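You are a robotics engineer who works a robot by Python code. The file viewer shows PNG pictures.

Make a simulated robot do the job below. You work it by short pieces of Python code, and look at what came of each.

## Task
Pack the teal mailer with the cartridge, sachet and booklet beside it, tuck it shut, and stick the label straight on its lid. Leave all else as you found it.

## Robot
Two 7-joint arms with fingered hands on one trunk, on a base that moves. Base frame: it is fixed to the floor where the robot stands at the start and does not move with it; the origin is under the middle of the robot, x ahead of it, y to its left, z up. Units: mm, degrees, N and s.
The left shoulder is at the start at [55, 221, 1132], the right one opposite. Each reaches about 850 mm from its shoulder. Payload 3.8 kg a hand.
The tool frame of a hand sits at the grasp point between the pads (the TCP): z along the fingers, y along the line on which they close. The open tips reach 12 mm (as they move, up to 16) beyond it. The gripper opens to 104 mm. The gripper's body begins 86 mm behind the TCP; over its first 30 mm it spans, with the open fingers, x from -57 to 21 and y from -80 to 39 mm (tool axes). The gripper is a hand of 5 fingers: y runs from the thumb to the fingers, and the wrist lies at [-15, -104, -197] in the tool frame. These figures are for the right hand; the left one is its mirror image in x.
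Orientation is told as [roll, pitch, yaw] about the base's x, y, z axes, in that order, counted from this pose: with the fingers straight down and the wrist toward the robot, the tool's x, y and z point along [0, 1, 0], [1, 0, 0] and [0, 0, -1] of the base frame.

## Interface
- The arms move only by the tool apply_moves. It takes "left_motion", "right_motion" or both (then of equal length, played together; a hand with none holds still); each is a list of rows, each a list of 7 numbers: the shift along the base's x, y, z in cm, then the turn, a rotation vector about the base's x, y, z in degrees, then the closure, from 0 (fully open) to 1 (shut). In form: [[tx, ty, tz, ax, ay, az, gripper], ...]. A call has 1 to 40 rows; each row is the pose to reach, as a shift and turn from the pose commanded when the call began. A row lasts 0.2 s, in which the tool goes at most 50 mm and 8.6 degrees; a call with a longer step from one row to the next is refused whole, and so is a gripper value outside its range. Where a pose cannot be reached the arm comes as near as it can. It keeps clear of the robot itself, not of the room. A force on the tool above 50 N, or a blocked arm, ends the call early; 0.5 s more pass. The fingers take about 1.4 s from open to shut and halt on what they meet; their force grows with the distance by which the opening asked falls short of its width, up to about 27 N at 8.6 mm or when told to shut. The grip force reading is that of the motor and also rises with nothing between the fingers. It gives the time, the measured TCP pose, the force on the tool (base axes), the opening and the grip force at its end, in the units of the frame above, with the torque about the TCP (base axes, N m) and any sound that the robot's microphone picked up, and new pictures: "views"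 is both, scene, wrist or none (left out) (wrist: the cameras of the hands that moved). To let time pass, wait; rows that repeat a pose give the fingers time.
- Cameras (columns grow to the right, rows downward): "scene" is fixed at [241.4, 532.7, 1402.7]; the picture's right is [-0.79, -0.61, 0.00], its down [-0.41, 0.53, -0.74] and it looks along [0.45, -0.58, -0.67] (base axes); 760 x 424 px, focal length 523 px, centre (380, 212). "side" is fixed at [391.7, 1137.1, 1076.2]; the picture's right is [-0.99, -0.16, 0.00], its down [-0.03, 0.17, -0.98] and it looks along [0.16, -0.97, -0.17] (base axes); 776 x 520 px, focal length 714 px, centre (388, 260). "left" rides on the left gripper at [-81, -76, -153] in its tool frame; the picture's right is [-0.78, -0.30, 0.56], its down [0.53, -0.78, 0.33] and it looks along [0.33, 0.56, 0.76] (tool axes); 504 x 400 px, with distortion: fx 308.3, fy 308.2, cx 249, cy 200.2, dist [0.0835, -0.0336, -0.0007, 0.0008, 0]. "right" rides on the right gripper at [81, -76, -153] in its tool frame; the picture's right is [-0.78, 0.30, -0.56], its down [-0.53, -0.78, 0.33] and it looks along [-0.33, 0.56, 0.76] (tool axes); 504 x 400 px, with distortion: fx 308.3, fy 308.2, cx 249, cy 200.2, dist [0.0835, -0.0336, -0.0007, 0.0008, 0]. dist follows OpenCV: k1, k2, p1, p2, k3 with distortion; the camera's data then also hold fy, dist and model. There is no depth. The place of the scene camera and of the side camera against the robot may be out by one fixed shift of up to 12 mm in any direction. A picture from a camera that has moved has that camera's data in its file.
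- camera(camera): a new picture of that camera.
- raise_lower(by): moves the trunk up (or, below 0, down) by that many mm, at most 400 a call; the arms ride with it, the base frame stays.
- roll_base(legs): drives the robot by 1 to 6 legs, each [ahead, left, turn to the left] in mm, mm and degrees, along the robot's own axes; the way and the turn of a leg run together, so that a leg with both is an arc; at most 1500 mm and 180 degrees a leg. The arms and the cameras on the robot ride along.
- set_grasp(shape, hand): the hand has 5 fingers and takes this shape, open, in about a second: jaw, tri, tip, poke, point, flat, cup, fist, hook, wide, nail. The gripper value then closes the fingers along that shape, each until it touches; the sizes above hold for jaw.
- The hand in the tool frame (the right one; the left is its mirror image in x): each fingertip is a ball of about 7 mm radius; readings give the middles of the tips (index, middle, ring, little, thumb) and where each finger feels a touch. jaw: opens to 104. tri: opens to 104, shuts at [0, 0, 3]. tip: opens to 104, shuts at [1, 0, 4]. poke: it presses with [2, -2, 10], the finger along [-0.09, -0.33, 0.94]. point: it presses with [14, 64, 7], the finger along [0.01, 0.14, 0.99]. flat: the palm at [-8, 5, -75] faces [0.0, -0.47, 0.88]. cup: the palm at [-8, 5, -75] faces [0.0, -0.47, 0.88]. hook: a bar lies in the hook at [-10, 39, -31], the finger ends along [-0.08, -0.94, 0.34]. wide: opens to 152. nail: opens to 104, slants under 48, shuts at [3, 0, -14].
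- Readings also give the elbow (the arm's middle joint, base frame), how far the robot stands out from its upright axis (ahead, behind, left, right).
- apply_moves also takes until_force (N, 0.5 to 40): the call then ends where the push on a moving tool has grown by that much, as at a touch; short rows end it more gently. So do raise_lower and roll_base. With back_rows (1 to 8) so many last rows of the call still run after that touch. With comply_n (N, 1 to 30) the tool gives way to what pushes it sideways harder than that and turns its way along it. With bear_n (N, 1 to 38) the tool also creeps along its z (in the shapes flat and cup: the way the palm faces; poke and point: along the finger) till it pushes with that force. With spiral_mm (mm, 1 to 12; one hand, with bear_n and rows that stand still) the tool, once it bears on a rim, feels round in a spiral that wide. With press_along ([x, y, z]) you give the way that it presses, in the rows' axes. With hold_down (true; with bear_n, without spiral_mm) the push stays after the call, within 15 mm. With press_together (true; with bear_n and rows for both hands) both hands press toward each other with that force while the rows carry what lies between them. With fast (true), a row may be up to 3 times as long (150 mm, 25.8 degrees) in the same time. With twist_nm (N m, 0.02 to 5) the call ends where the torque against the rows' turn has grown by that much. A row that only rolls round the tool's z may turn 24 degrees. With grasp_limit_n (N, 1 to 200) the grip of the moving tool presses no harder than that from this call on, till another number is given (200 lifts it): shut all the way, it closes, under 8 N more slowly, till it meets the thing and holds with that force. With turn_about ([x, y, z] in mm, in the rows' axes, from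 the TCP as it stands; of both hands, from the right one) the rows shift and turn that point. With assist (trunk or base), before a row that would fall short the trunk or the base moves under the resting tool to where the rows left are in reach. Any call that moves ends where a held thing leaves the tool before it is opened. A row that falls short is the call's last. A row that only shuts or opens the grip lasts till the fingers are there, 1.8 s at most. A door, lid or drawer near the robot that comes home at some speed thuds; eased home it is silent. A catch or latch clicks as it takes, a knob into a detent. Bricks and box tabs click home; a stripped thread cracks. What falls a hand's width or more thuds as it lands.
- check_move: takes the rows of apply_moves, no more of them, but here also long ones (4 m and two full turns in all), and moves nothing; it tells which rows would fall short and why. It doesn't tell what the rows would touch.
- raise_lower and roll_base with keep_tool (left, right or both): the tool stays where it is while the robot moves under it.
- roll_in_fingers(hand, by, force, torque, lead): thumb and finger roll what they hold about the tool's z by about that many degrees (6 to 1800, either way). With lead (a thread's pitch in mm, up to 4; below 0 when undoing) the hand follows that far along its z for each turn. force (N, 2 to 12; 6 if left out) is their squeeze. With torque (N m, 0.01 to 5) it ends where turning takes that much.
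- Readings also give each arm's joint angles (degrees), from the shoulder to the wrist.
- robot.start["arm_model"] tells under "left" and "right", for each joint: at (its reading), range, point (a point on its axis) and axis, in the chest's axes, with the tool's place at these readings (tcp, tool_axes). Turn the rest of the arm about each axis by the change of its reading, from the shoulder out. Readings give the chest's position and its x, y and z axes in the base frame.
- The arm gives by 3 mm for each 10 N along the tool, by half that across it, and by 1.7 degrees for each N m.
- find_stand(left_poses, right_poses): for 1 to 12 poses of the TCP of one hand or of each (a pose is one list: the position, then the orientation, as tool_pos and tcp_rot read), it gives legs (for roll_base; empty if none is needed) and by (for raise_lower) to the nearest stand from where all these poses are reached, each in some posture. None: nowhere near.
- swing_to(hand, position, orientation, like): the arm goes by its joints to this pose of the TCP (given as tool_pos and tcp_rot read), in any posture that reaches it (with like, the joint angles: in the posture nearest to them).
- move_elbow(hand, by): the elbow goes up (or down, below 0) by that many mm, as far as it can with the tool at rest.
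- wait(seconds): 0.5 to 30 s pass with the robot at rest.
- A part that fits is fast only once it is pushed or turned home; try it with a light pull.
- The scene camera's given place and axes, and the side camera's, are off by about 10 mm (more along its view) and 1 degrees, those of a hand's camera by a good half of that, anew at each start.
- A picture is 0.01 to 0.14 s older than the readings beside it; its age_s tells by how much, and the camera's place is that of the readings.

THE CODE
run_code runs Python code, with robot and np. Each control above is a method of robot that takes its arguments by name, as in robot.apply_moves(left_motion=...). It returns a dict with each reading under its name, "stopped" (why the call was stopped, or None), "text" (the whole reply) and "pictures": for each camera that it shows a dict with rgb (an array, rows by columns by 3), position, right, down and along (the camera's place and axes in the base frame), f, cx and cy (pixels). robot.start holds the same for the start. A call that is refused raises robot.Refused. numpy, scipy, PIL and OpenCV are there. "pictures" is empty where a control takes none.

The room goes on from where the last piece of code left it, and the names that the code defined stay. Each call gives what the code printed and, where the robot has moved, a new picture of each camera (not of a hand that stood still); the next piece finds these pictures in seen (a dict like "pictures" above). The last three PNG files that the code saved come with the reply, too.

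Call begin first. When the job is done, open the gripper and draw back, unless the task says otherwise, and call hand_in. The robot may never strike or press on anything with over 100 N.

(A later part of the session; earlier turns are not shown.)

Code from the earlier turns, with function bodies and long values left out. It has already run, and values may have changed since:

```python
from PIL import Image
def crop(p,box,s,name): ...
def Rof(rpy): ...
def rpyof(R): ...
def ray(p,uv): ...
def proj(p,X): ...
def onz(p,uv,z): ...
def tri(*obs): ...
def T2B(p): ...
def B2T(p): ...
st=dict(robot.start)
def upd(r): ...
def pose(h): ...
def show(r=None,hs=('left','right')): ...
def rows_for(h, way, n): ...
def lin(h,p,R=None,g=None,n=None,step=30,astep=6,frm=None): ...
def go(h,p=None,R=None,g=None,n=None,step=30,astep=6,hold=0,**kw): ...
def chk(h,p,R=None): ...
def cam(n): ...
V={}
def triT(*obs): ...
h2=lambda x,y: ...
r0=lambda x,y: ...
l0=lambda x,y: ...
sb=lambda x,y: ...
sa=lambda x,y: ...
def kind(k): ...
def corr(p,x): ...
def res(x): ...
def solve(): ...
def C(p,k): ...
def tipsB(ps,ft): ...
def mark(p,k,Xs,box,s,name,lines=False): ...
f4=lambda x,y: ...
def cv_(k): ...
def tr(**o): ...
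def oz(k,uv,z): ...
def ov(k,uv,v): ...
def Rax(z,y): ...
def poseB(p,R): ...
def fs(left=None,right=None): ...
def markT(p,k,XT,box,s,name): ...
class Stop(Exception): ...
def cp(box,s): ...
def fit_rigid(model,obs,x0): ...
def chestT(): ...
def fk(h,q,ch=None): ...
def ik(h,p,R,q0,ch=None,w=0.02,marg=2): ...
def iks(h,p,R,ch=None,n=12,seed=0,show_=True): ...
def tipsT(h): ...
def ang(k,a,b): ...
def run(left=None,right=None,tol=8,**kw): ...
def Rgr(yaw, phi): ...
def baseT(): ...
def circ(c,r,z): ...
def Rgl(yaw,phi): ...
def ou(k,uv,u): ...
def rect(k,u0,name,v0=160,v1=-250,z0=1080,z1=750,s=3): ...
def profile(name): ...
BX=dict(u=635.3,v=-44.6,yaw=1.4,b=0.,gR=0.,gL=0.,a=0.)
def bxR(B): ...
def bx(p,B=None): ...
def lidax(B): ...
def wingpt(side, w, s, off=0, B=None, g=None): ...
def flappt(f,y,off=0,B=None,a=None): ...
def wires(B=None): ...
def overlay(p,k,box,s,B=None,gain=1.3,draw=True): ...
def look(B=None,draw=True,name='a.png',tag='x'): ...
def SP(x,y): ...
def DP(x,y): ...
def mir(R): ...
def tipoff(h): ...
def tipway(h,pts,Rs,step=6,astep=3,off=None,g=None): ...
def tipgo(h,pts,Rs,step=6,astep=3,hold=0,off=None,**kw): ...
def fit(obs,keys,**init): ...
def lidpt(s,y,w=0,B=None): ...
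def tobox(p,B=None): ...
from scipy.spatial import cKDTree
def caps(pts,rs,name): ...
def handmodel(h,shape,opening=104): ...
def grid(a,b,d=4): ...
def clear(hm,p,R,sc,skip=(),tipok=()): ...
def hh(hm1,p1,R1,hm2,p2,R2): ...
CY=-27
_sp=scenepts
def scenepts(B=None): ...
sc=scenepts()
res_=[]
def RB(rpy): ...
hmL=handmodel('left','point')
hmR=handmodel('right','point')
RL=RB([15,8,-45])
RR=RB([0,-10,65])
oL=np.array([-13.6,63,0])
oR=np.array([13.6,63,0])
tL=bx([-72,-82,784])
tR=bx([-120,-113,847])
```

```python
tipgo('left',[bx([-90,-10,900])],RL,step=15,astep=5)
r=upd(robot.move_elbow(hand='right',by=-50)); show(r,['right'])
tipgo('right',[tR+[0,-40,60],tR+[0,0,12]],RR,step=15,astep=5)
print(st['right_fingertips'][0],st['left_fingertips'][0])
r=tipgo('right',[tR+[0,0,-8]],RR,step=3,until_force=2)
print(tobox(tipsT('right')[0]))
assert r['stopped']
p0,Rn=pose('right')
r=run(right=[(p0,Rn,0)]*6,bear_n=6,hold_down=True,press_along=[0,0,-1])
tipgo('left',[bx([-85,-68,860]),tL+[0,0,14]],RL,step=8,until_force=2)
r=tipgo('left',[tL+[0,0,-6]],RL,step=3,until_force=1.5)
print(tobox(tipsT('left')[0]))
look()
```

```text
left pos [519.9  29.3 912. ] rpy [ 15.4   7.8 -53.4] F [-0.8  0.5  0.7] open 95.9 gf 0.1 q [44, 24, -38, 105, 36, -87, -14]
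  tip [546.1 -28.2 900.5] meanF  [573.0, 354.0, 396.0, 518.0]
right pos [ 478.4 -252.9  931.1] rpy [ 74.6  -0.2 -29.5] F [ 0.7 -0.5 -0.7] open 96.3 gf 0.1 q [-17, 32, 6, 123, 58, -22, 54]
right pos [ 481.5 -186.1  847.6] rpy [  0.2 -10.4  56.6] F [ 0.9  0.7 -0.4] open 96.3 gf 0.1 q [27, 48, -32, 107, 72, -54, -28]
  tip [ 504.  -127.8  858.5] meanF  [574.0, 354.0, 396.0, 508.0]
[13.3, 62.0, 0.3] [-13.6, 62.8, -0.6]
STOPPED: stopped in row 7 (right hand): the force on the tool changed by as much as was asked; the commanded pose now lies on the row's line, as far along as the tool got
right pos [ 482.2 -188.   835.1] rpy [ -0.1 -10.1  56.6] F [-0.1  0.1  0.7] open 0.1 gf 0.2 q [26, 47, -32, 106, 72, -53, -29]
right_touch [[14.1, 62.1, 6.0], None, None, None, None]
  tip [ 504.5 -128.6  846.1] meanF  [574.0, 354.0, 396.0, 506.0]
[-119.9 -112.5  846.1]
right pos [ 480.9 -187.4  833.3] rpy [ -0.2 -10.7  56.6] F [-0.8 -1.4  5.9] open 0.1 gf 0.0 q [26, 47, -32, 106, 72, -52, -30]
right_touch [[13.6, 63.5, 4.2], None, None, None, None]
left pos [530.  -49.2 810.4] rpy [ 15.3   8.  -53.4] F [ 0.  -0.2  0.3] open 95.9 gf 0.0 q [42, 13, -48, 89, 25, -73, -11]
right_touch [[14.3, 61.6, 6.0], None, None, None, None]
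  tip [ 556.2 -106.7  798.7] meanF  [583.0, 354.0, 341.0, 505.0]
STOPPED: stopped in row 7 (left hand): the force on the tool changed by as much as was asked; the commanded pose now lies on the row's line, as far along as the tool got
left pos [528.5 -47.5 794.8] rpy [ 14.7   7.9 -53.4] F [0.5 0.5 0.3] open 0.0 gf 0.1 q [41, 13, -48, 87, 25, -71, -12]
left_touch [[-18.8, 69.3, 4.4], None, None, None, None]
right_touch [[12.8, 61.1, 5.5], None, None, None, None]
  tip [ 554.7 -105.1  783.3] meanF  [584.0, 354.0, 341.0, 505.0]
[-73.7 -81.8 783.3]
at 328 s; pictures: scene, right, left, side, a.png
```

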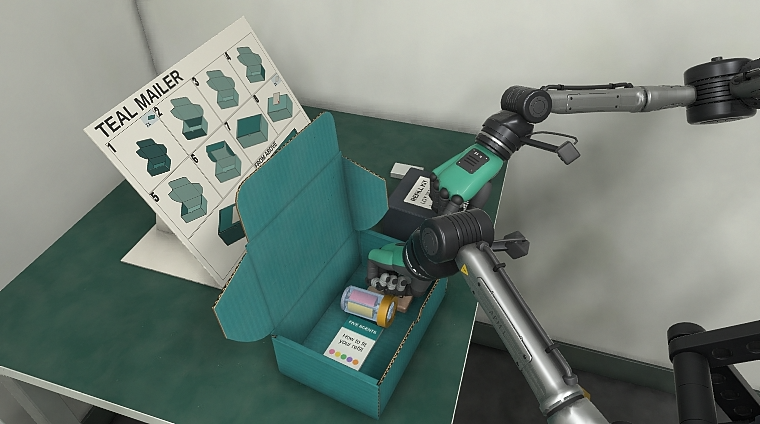

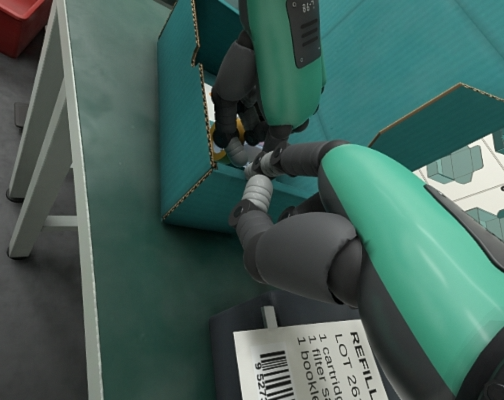

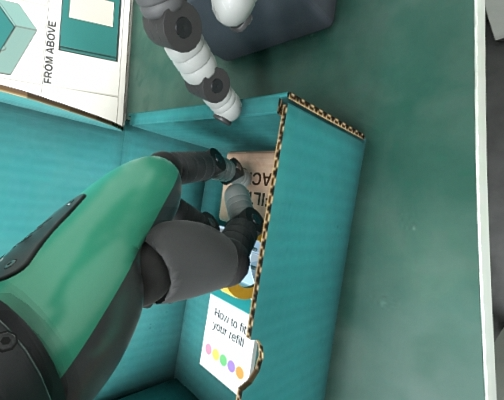

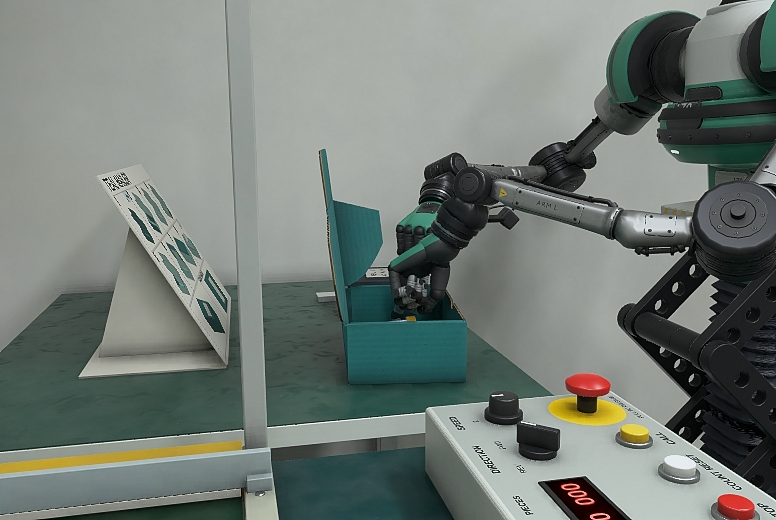

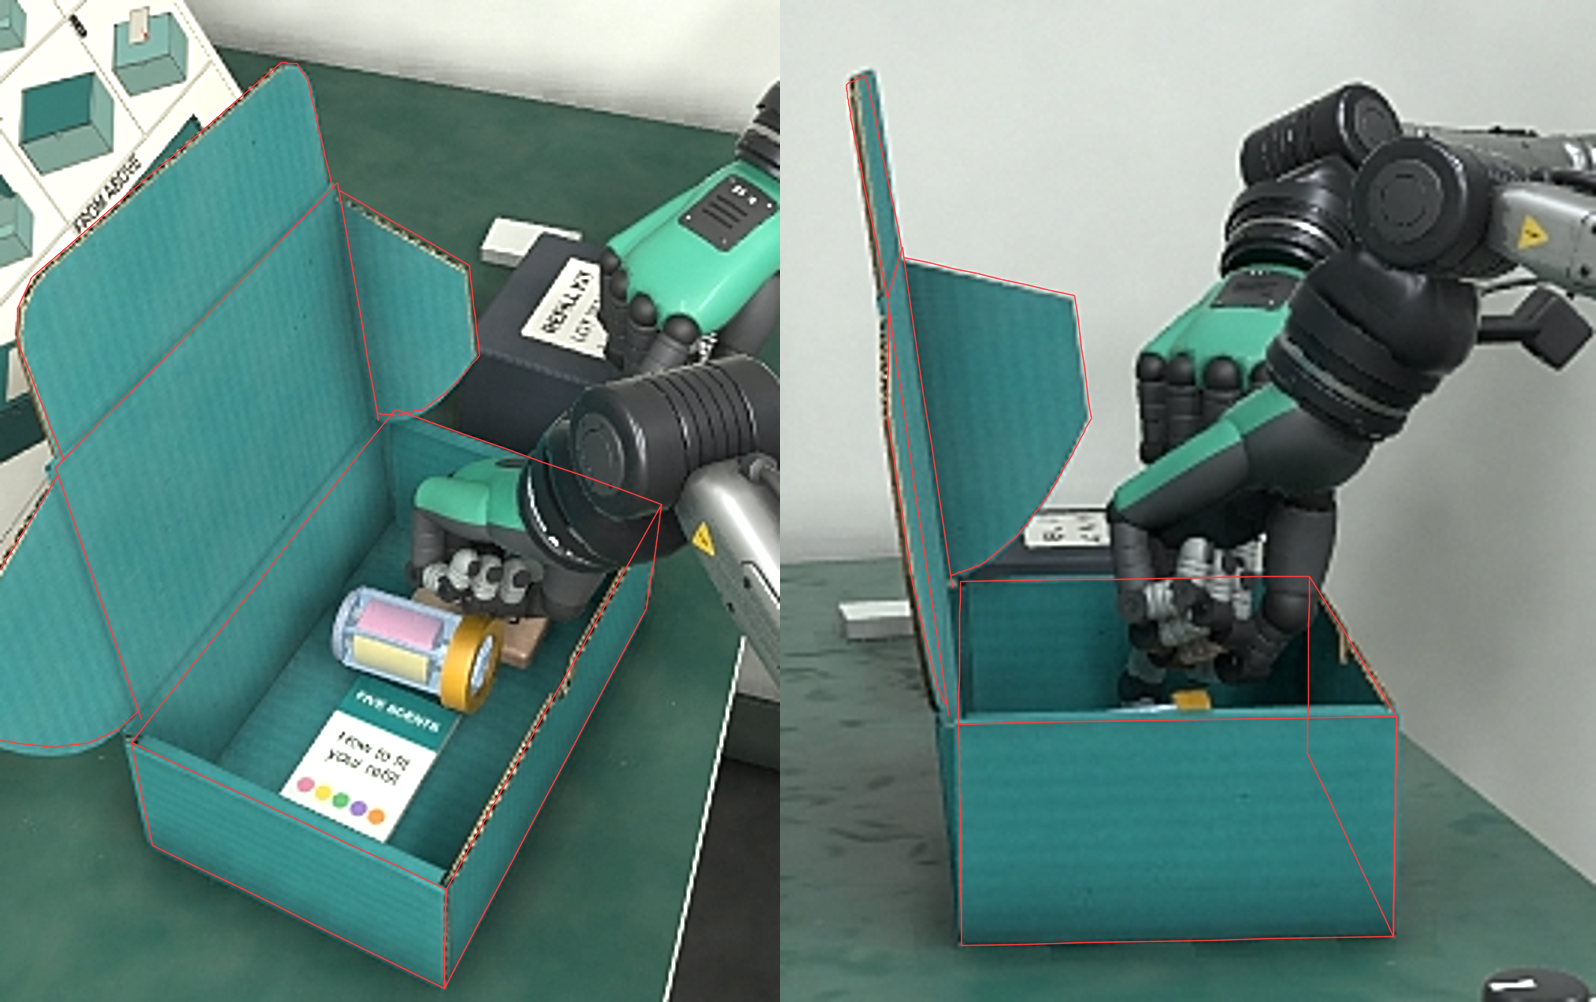

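```python
p0,Rn=pose('left'); dY=bxR(BX)@[0,1,0]
r=run(left=[(p0,Rn,0)]*5+[(p0+dY*i*1.25,Rn,0) for i in range(1,13)]+[(p0+dY*15,Rn,0)]*3,bear_n=3,press_along=[0,0,-1]); print(tobox(tipsT('left')[0]),B2T(r['left_mean force']),B2T(r['right_mean force']))
tipgo('left',[tipsT('left')[0]+[0,0,25],bx([-90,-45,870]),bx([-100,0,910])],RL,step=12)
look(); V['Lx']=cam('left'); Image.fromarray(overlay(V['Lx'],'left',(0,0,504,400),2,gain=1)).save('b.png')
```

```text
left pos [531.  -33.  795.1] rpy [ 14.7   7.6 -53.5] F [-0.5  0.4  2.7] open 0.0 gf 0.1 q [40, 15, -47, 88, 27, -70, -13]
left_touch [[-18.0, 67.5, 5.8], None, None, None, None]
right_touch [[14.4, 62.1, 4.6], None, None, None, None]
[-73.3 -66.8 782.8] [-0.3 -0.2  3.5] [0.2 0.3 5.7]
left pos [514.5  35.9 921.3] rpy [ 15.    8.4 -53.3] F [ 0.8 -0.5  0.4] open 0.0 gf 0.0 q [44, 25, -37, 107, 38, -89, -14]
right_touch [[12.4, 62.0, 4.0], None, None, None, None]
  tip [540.2 -20.3 908.3] meanF  [569.0, 354.0, 402.0, 505.0]
at 336 s; pictures: scene, right, left, side, a.png, b.png
```

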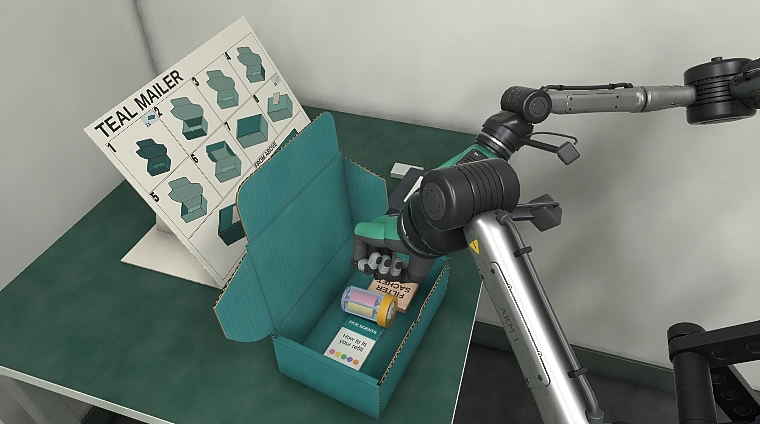

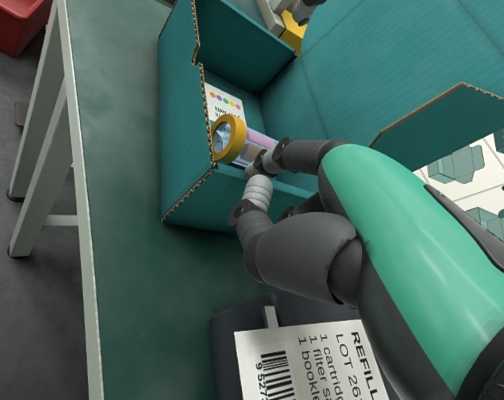

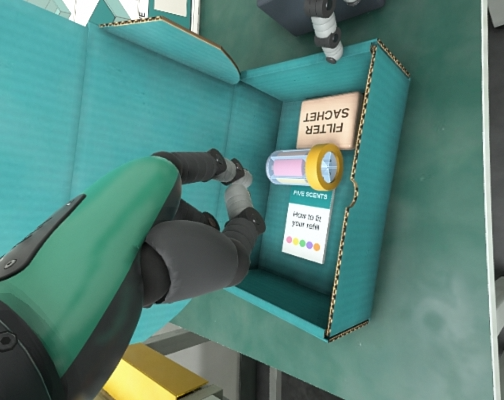

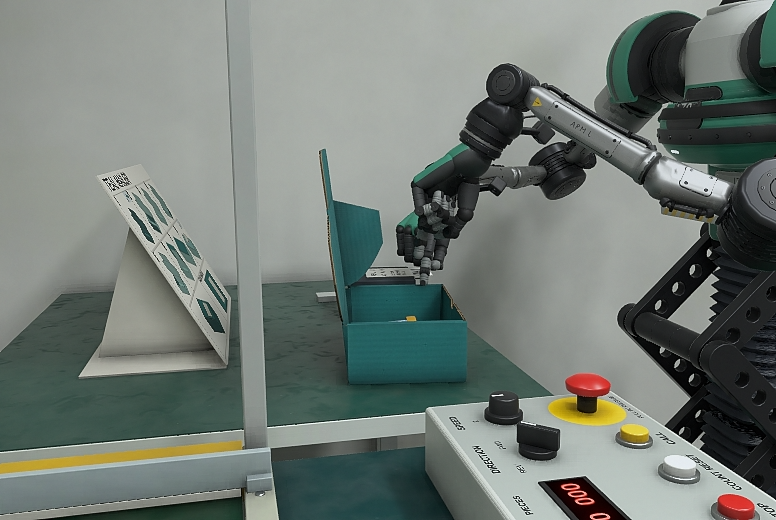

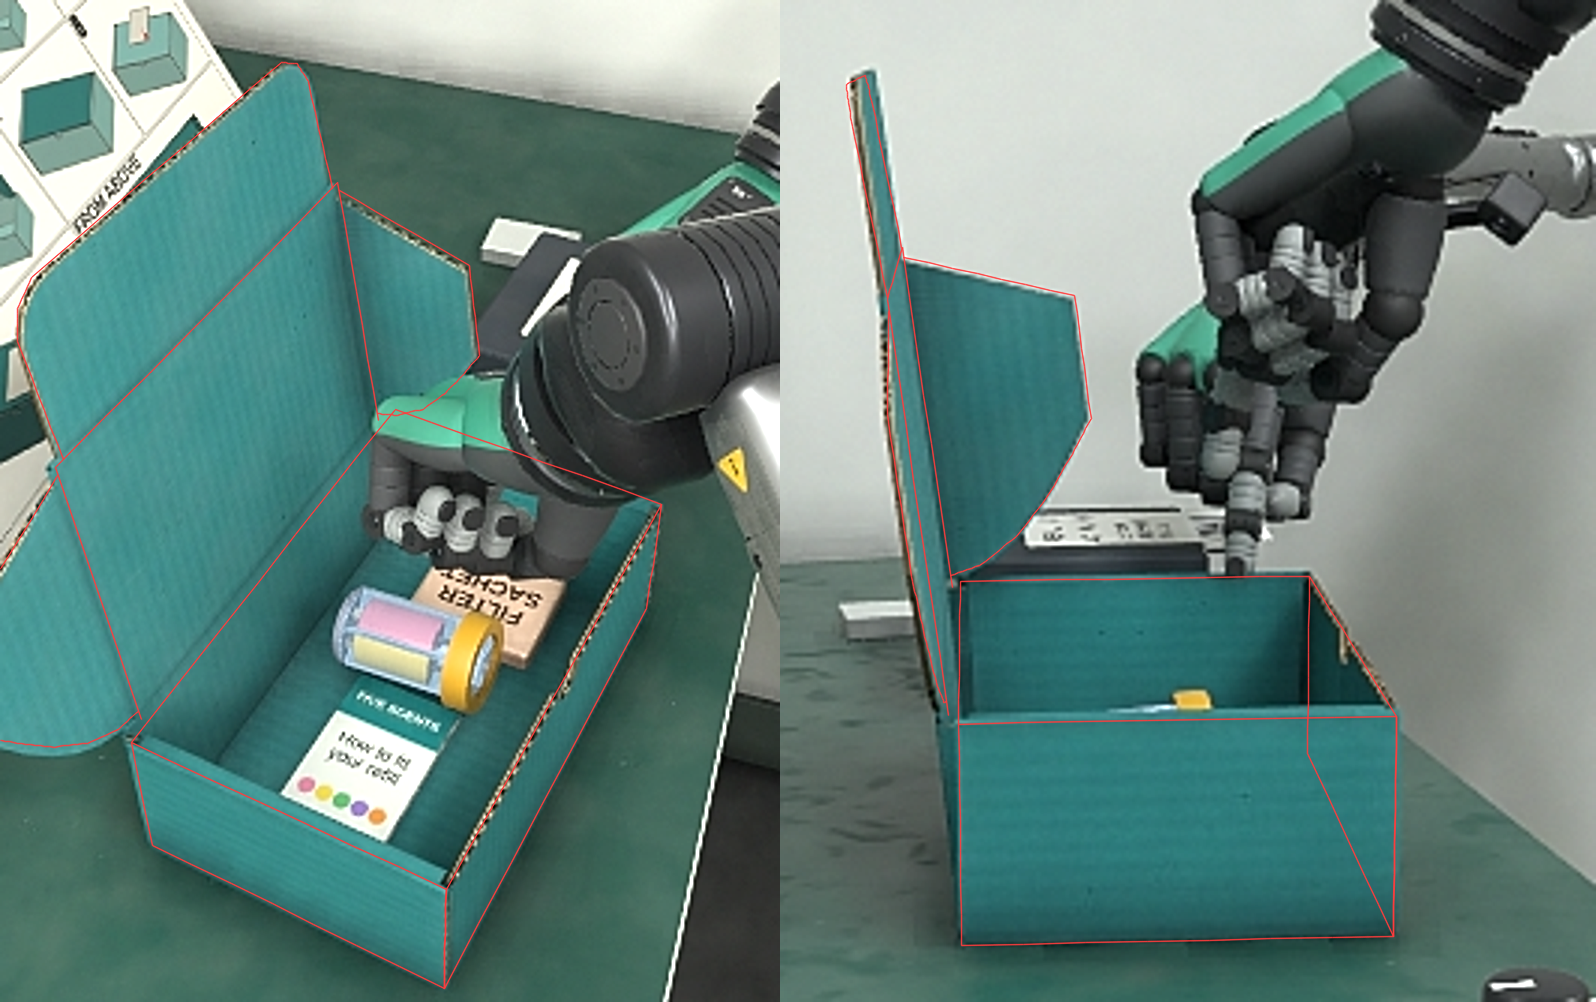

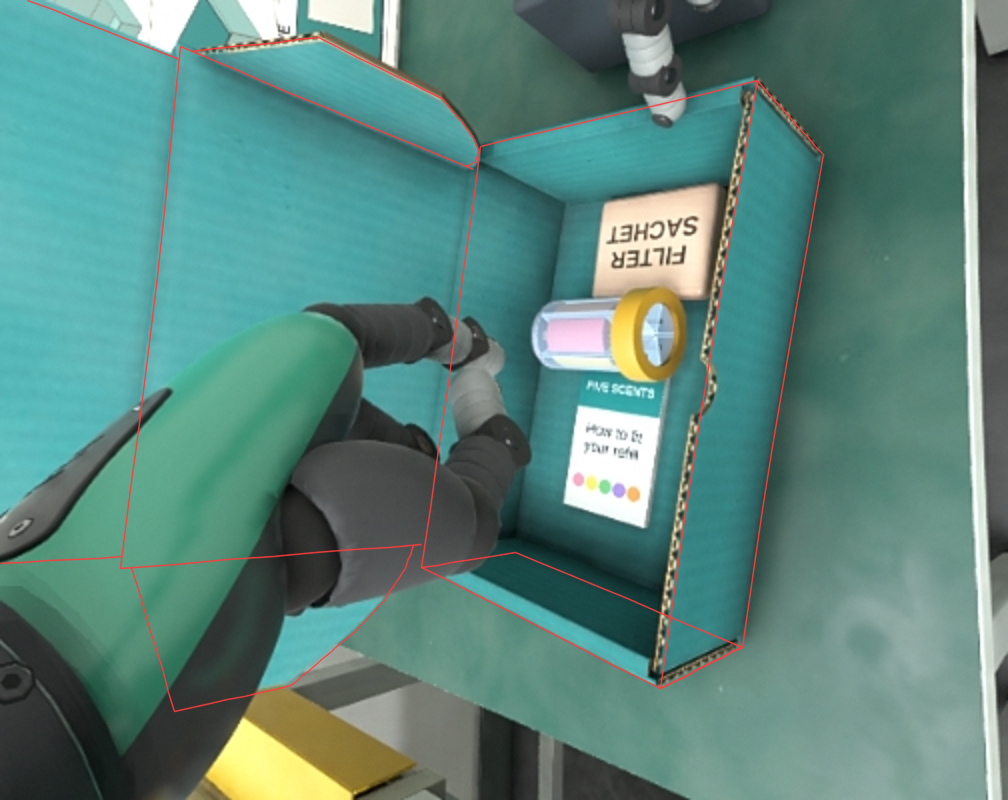

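```python
res_=[]; pR,RRn=pose('right')
for X in(-53,-60,-70,-85):
  for Y in(-92,-86):
    for yaw in range(-75,16,10):
      for roll in(-5,0,5,10):
        for pitch in(-15,-10,-5):
            R=RB([roll,pitch,yaw]); p=bx([X,Y,783])-R@oL; c=clear(hmL,p,R,sc)
            if c[0]>0: res_.append((c,hh(hmL,p,R,hmR,pR,RRn),X,Y,roll,pitch,yaw))
res_.sort(reverse=True)
for r_ in res_[:16]: print(r_)
```

```text
((0.1, 'walls', 'th'), (5.5, 'th', 't0'), -53, -92, 5, -5, -5)
at 336 s; pictures: none, as the robot has not moved
```

```python
go('left',[480,70,930],RB([5,0,0]),step=20,astep=5)
upd(robot.set_grasp(shape='tri',hand='left'))
go('left',None,None,g=0.22,hold=3); print(st['left_fingertips'])
hmT=handmodel('left','tri',82); RT=RB([5,0,0]); pT=bx([-79,-75,778])
pR,RRn=pose('right')
for dz,dy in[(0,0),(30,0),(60,0),(90,10),(120,30)]: print(dz,clear(hmT,pT+[0,dy,dz],RT,sc),hh(hmT,pT+[0,dy,dz],RT,hmR,pR,RRn))
```

```text
left pos [481.1  71.  930.1] rpy [ 5.1 -0.1 -8.6] F [ 0.5 -0.2  0. ] open 0.0 gf 0.0 q [32, 24, -30, 122, 15, -98, 28]
right_touch [[13.9, 62.7, 3.8], None, None, None, None]
left pos [481.4  71.1 930.2] rpy [ 5.1 -0.1 -8.6] F [-0.3  0.5  0. ] open 79.4 gf 0.0 q [32, 24, -30, 122, 15, -98, 28]
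right_touch [[13.6, 62.3, 3.5], None, None, None, None]
[[-9.1, 47.8, 4.1], [7.1, 47.6, 3.5], [25.7, -6.6, -55.3], [35.6, -8.0, -61.4], [-0.1, -47.0, 2.7]]
0 (2.0, 'cart', 'f2') (-23.1, 'cam', 'palm')
30 (-0.1, 'wingR', 'palm') (-4.7, 'cam', 'palm')
60 (-4.3, 'wingR', 'palm') (20.7, 'th', 'f0')
90 (6.0, 'wingR', 'f0') (36.8, 't4', 't0')
120 (27.8, 'wingR', 'f0') (63.6, 't4', 'f0')
at 341 s; pictures: scene, left, side
```

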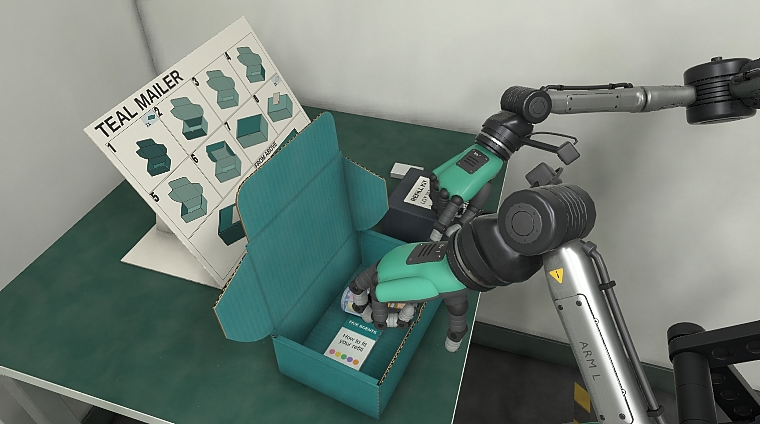

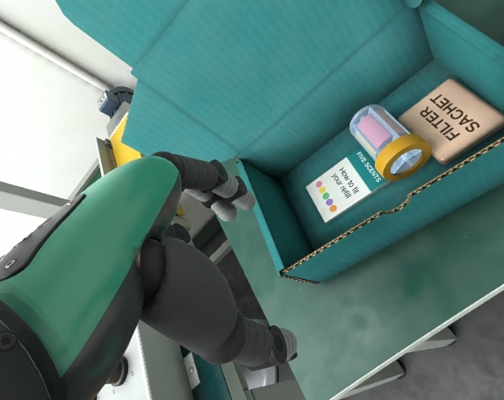

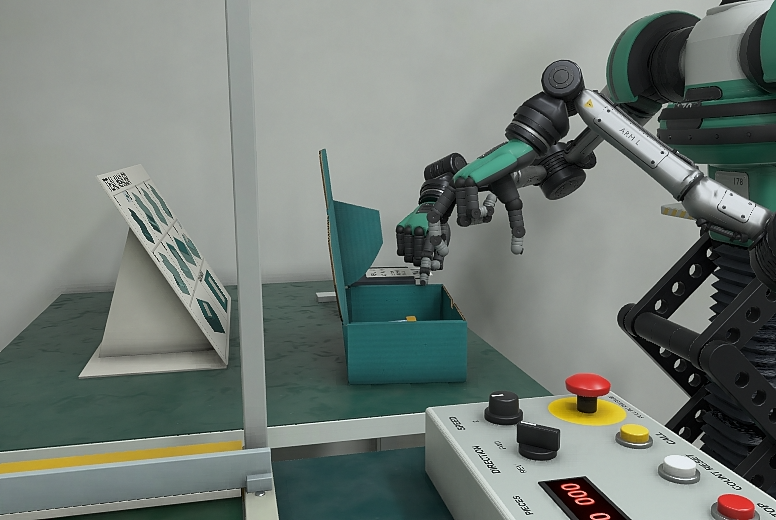

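```python
go('right',pose('right')[0]+[0,0,30],step=10)
go('right',[440,-340,930],Rof([0,-20,30]),step=20,astep=5); print(st['stands out'])
path=[(bx([-79,-40,890]),RB([0,0,0])),(bx([-79,-60,835]),RB([0,0,0])),(bx([-79,-70,805]),RB([2,0,0])),(bx([-79,-74,790]),RB([4,0,0])),(bx([-79,-75,778]),RT)]
pR,RRn=pose('right')
cl=[(clear(hmT,p,R,sc),hh(hmT,p,R,hmR,pR,RRn)) for p,R in path]
for c in cl: print(c)
assert min(c[1][0] for c in cl)>20 and min(c[0][0] for c in cl)>1
go('left',*path[0],step=20)
go('left',*path[1],step=10)
for p,R in path[2:]:
    r=go('left',p,R,step=4,until_force=2)
    if r['stopped']: break
print(tobox(tipsT('left')))
look()
```

```text
right pos [ 482.6 -188.6  860.6] rpy [-0.2 -9.9 56.6] F [-0.3  0.7 -0.6] open 96.0 gf 0.3 q [28, 48, -31, 108, 72, -56, -27]
right pos [ 439.6 -341.9  928.9] rpy [  0.2 -20.1  29.7] F [ 1.1 -0.2  0.2] open 96.0 gf 0.1 q [-31, 65, 26, 127, 76, -36, -12]
[557.0, 354.0, 395.0, 566.0]
((27.2, 'lid', 'f1'), (157.8, 'cam', 'f0'))
((12.7, 'walls', 't4'), (125.2, 'cam', 'f0'))
((7.9, 'wingR', 'palm'), (106.7, 'cam', 't0'))
((8.3, 'wingR', 'f0'), (98.6, 'cam', 't0'))
((2.0, 'cart', 'f2'), (97.5, 'cam', 't0'))
left pos [557.7 -62.5 890.7] rpy [ 0.2  0.1 -8.2] F [-0.7  0.8  0.9] open 79.4 gf 0.2 q [50, 11, -48, 91, 16, -85, 41]
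left pos [551.6 -82.5 833.9] rpy [ 0.1  0.1 -8.2] F [ 0.1 -0.5  0.6] open 79.4 gf 0.1 q [46, 8, -52, 86, 11, -78, 44]
left pos [551.4 -92.5 805. ] rpy [ 1.9  0.  -8.7] F [-0.2 -0.2  0. ] open 79.4 gf 0.0 q [45, 6, -54, 81, 8, -75, 44]
left pos [549.4 -97.3 790. ] rpy [ 4.   0.2 -8.3] F [ 0.1  0.2 -0.1] open 79.4 gf 0.0 q [45, 4, -56, 78, 5, -74, 45]
left pos [550.9 -97.  777.8] rpy [ 4.8 -0.1 -8.4] F [-0.1  0.1  0.3] open 79.4 gf 0.1 q [45, 4, -57, 76, 5, -72, 46]
[[ -30.8  -83.1  773. ]
 [ -31.   -67.   775. ]
 [ -85.3  -53.4  835. ]
 [ -86.7  -44.1  841.9]
 [-125.6  -74.3  775. ]]
at 352 s; pictures: scene, right, left, side, a.png
```

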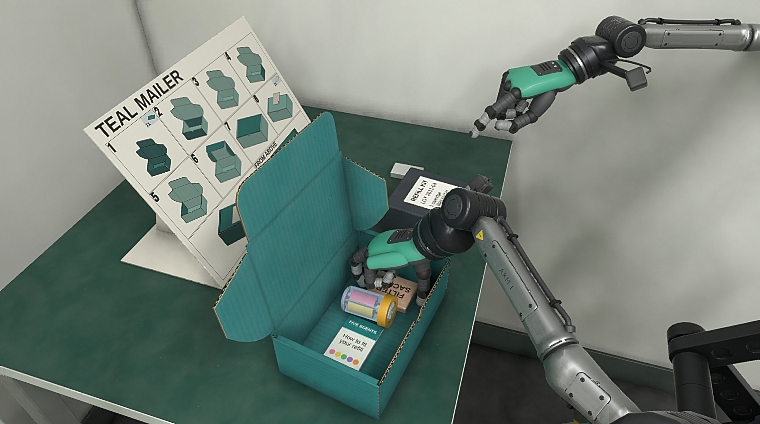

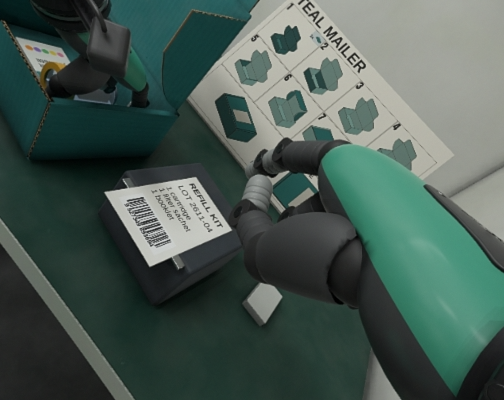

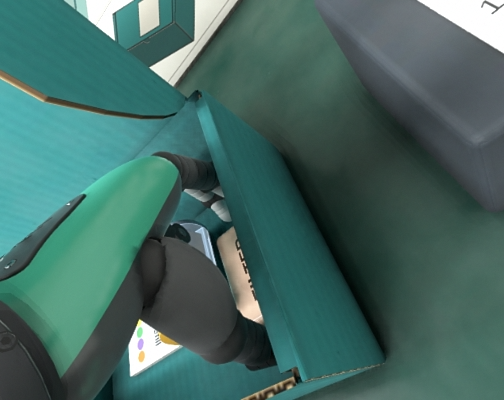

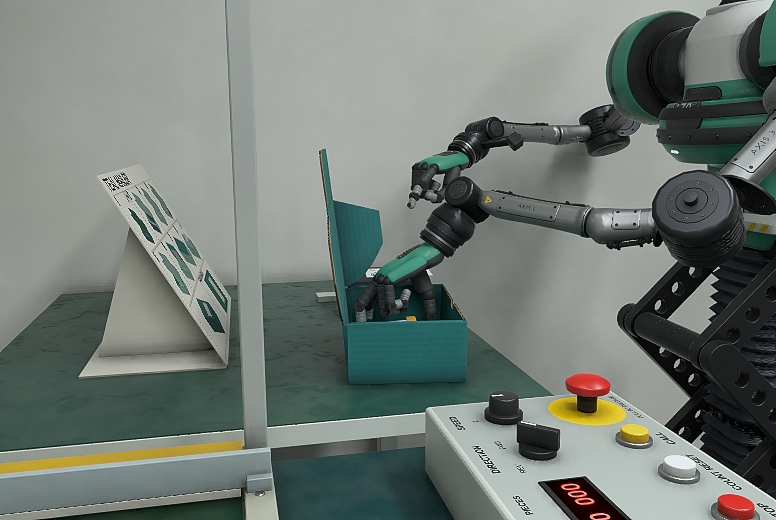

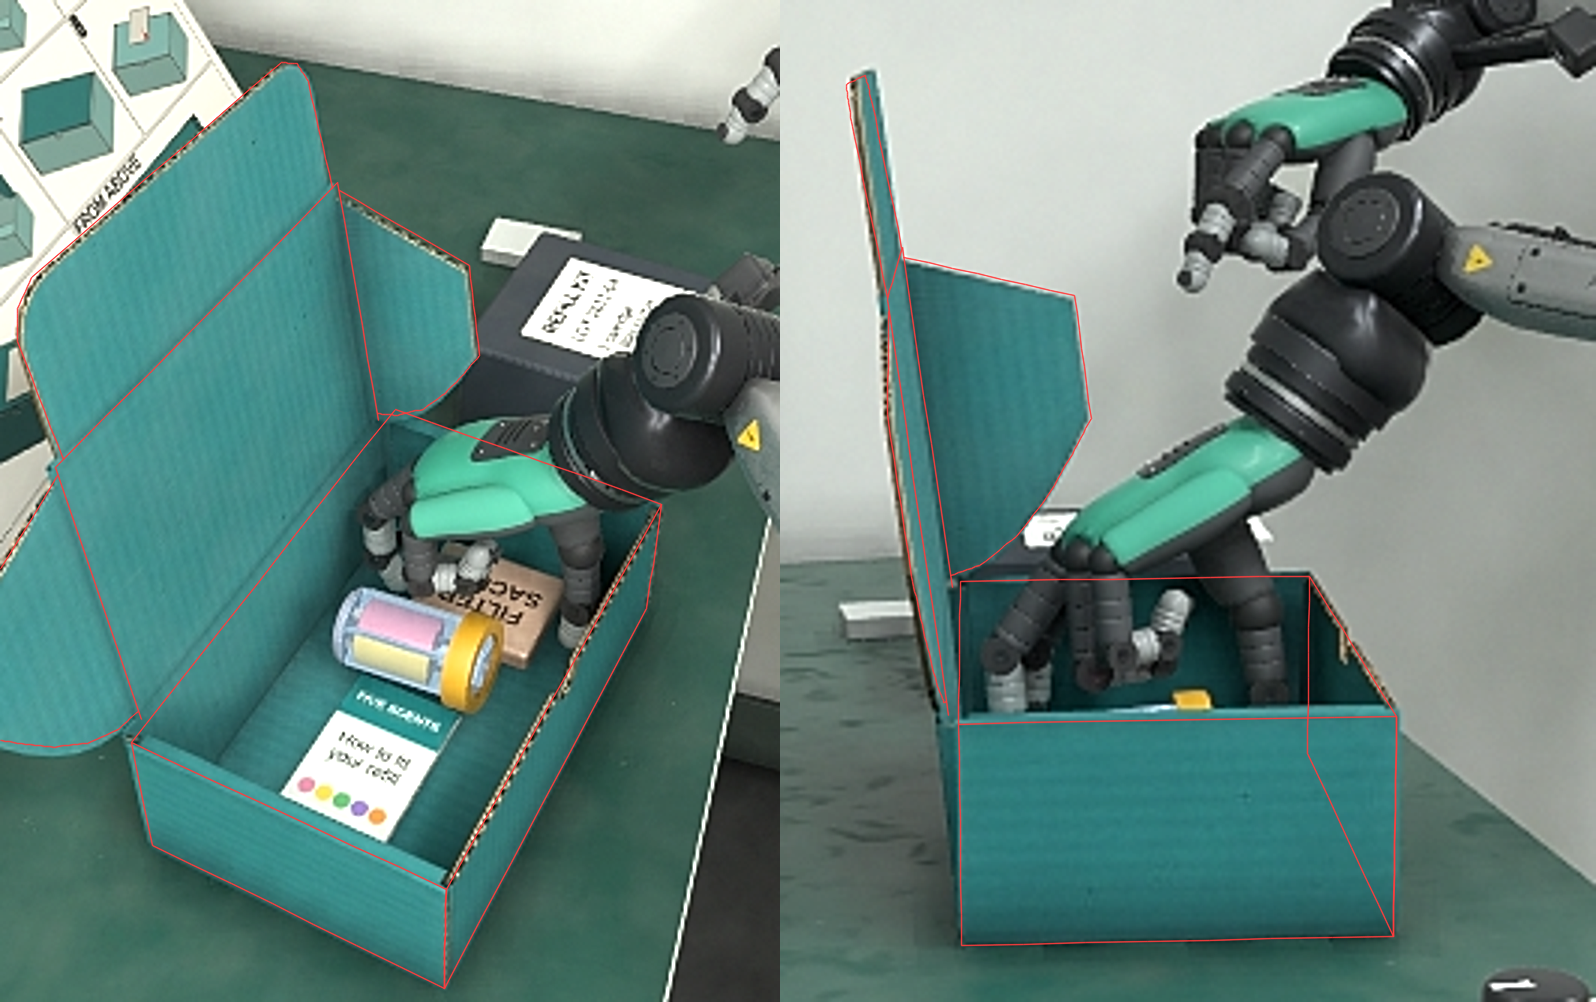

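```python
r=upd(robot.move_elbow(hand='right',by=-130)); show(r,['right']); print(st['stands out'],B2T(st['right_elbow']))
r=go('left',bx([-79,-75,775.5]),RT,step=3,until_force=2)
r=run(left=lin('left',None,None,1.0,n=1)*2,grasp_limit_n=6)
p0,Rn=pose('left')
r=go('left',p0+dY*14+[0,0,1],Rn,step=1.5,until_force=3)
p0,Rn=pose('left')
run(left=[(p0,Rn,g) for g in (0.4,0.3,0.22,0.22)])
go('left',bx([-79,-55,835]),RB([0,0,0]),step=8)
go('left',bx([-85,-20,900]),RB([0,0,0]),step=15)
go('left',[490,60,930],RB([0,0,-20]),step=20)
look(); V['Lx']=cam('left'); Image.fromarray(overlay(V['Lx'],'left',(0,0,504,400),2,gain=1)).save('b.png')
```

```text
right pos [ 439.9 -341.7  928.9] rpy [  0.2 -19.9  29.6] F [-0.5  0.4 -0.2] open 96.0 gf 0.0 q [-9, 34, 23, 127, 65, -64, -25]
[628.0, 354.0, 322.0, 461.0] [   3.  -440.5  946.5]
left pos [550.  -97.6 775.9] rpy [ 5.2  0.  -8.4] F [ 0.5 -0.1  1.5] open 79.4 gf 0.1 q [45, 4, -58, 75, 5, -72, 47]
left_touch [[-13.3, 52.7, 11.1], None, None, None, None]
left pos [549.7 -97.3 776. ] rpy [ 5.2  0.  -8.4] F [-0.  -0.6  1.7] open 64.4 gf 5.6 q [45, 4, -58, 76, 4, -72, 47]
left_touch [[-10.4, 40.1, 7.1], [7.9, 36.5, 4.0], None, None, [-0.5, -34.1, 2.6]]
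left pos [551.1 -83.6 776.5] rpy [ 5.2  0.  -8.4] F [ 0.5 -1.2 -0.7] open 66.2 gf 5.9 q [44, 6, -57, 78, 5, -72, 46]
left_touch [[-9.2, 35.3, 4.0], [8.2, 35.3, 3.6], None, None, [-0.6, -33.8, 3.6]]
left pos [551.3 -83.7 776.1] rpy [ 5.2  0.  -8.4] F [ 0.7  0.4 -0.4] open 81.2 gf 0.0 q [44, 6, -57, 77, 5, -72, 46]
left pos [553.8 -76.5 835.4] rpy [-0.2 -0.  -8.5] F [-0.9 -0.2  0.2] open 81.2 gf 0.1 q [45, 9, -51, 86, 12, -77, 43]
left pos [551.8 -43.  899.9] rpy [-0.3  0.  -8.5] F [-0.1  0.   0.1] open 81.2 gf 0.0 q [48, 14, -47, 96, 17, -85, 40]
left pos [489.8  59.4 930.5] rpy [  0.5  -0.5 -28.1] F [ 0.5  0.5 -0.4] open 81.2 gf 0.0 q [39, 37, -34, 118, 41, -82, 19]
at 366 s; pictures: scene, left, side, a.png, b.png
```

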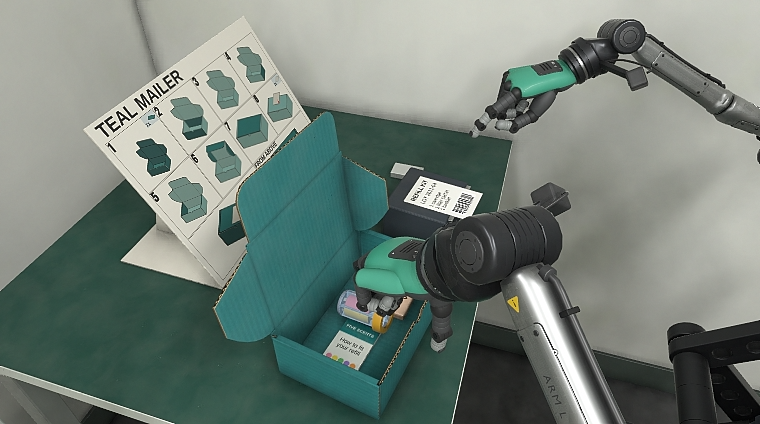

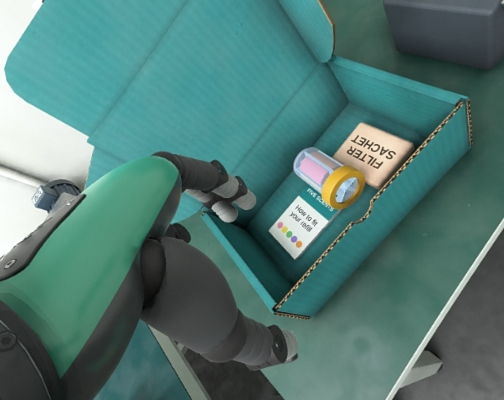

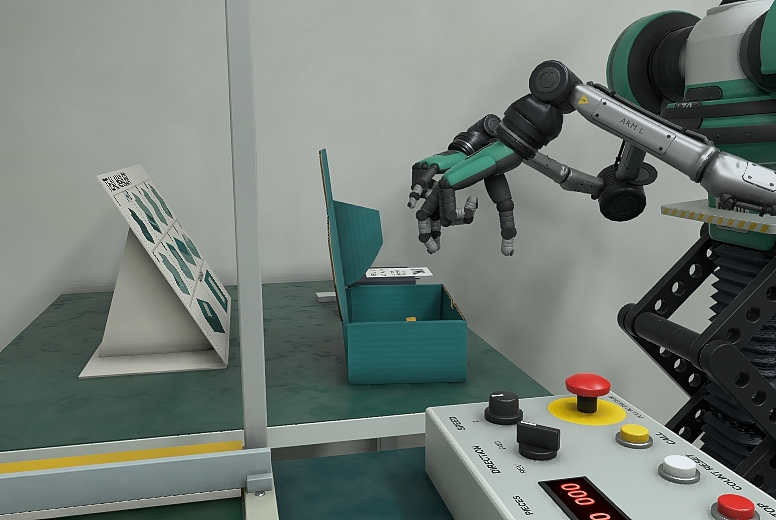

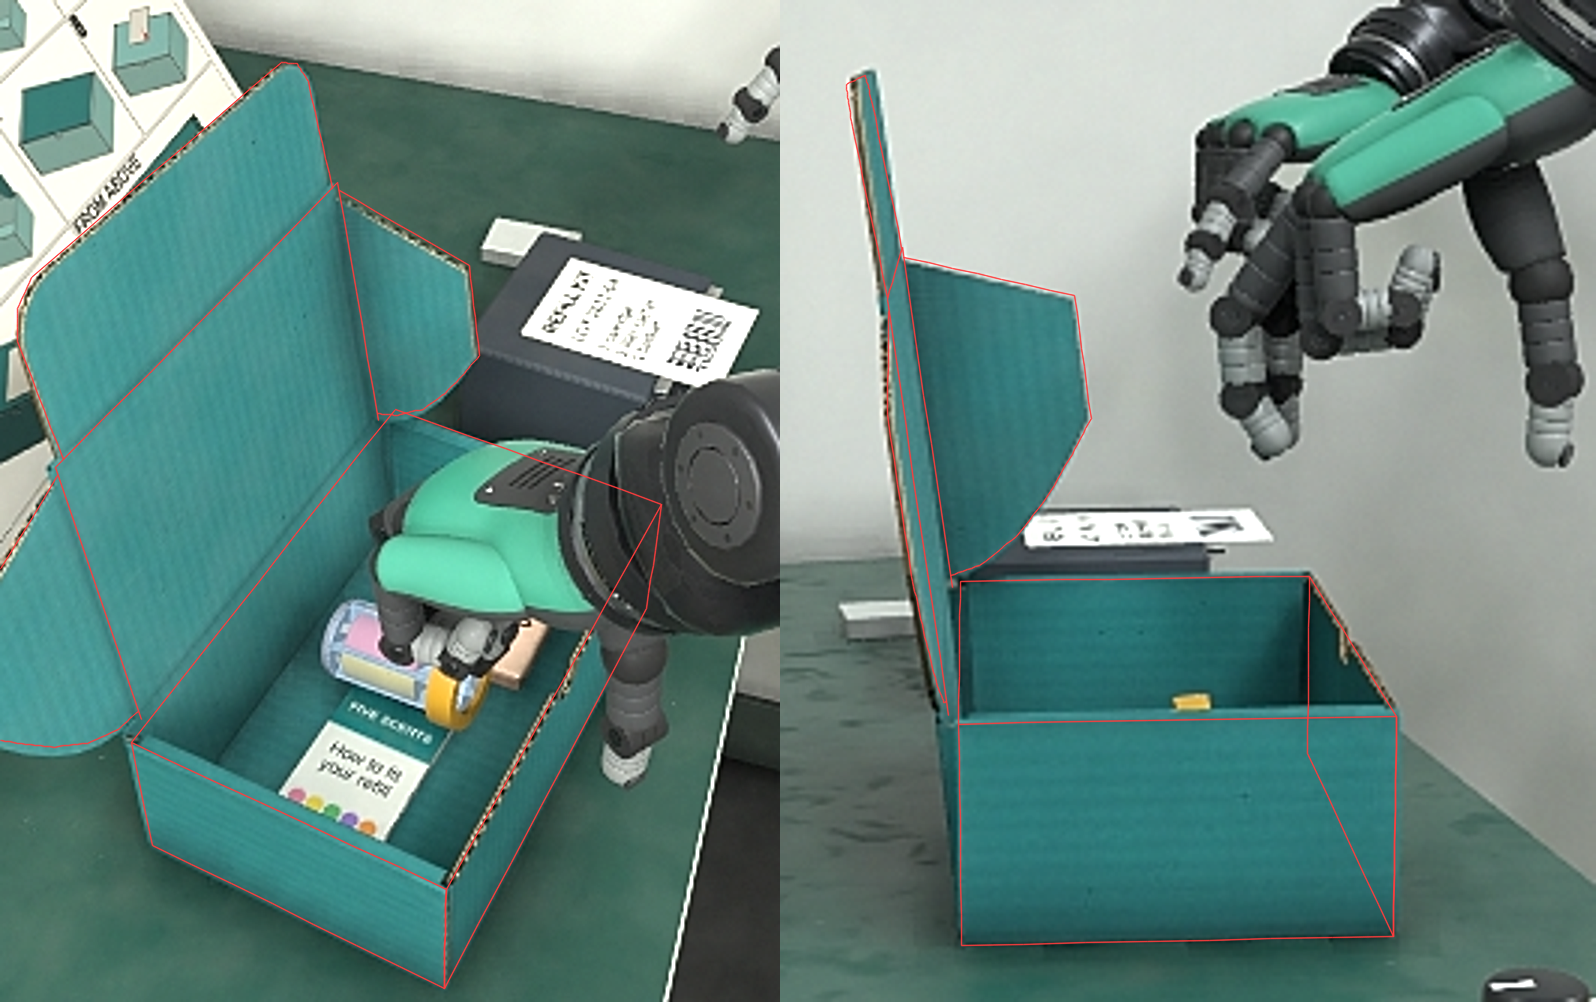

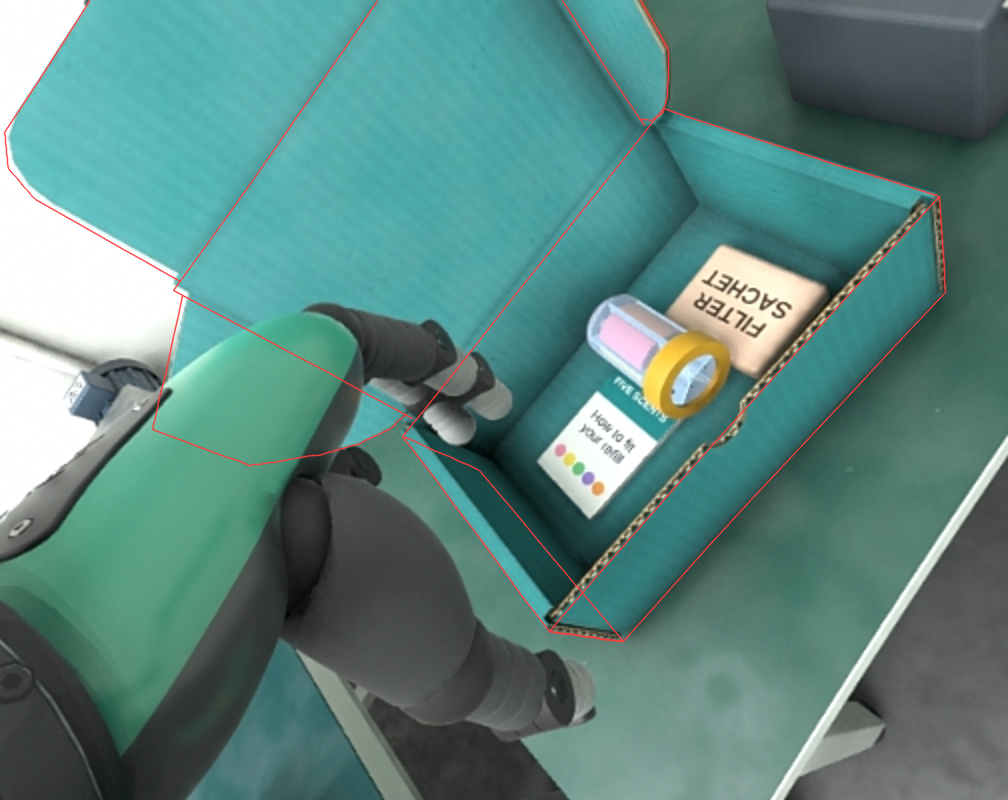

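```python
r=upd(robot.roll_base(legs=[[0,60,0]])); show(r); print(baseT())
CY=-13; sc=scenepts()
def RWing(side,psi=60,phi=15):
    R=Rgl(psi,phi); return bxR(BX)@(R if side<0 else mir(R))
hmJ=handmodel('right','jaw',30); pJ=bx([-148.5,-50,822]); RJ=RB([0,0,0])
print(clear(hmJ,pJ,RJ,sc))
RWL=RWing(1)
for g in(0,30,60,90,110,130,140):
    B=dict(BX,gL=g); t=wingpt(1,56,80,9,B); p=t-RWL@oL
    print(g,t.round(),clear(hmL,p,RWL,scenepts(B),skip=['wingL']),hh(hmL,p,RWL,hmJ,pJ,RJ))
iks('left',wingpt(1,62,80,17)-RWL@oL,RWL,n=4);iks('right',pJ,RJ,n=3)
```

```text
left pos [490.3 118.9 929.6] rpy [  0.4  -0.2 -28.6] F [-0.6 -0.5 -0.2] open 81.2 gf 0.1 q [39, 37, -34, 117, 41, -82, 19]
right pos [ 440.8 -281.5  929. ] rpy [  0.2 -19.9  29.6] F [ 0.  -0.2  0. ] open 96.0 gf 0.1 q [-10, 34, 23, 127, 65, -64, -24]
[-4.9  7.6  0. ]
(6.5, 'walls', 't3')
0 [686. 122. 917.] (48.2, 'lid', 't0') (146.7, 'cam', 'cam')
30 [657. 123. 920.] (48.2, 'lid', 't0') (135.1, 'cuff', 'cam')
60 [631. 110. 923.] (46.6, 'walls', 'f3') (114.2, 'cuff', 'cam')
90 [615.  85. 925.] (35.4, 'walls', 'f3') (87.3, 'cuff', 'cam')
110 [612.  65. 925.] (31.4, 'walls', 'f3') (68.6, 'cuff', 'cam')
130 [617.  46. 924.] (31.5, 'walls', 'f3') (52.3, 'cuff', 'cam')
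140 [621.  37. 923.] (32.1, 'walls', 'f3') (46.2, 'cuff', 'cam')
  q [20, 3, 0, 86, 58, -38, 25] elbow [140. 246. 911.] wrist [468. 248. 939.]
  q [40, 41, -53, 86, 14, -5, 119] elbow [ 186.  407. 1003.] wrist [468. 248. 939.]
  q [37, 39, -48, 86, 36, -6, 94] elbow [181. 400. 992.] wrist [468. 248. 939.]
  q [38, 40, -49, 86, 31, -6, 100] elbow [182. 402. 995.] wrist [468. 248. 939.]
  q [7, -21, -13, 109, -30, -77, 12] elbow [ 70. -99. 915.] wrist [ 380.  -62. 1019.]
  q [48, 34, -66, 109, 16, -85, 73] elbow [ 220. -349. 1002.] wrist [ 380.  -62. 1019.]
at 367 s; pictures: scene, right, left, side
```

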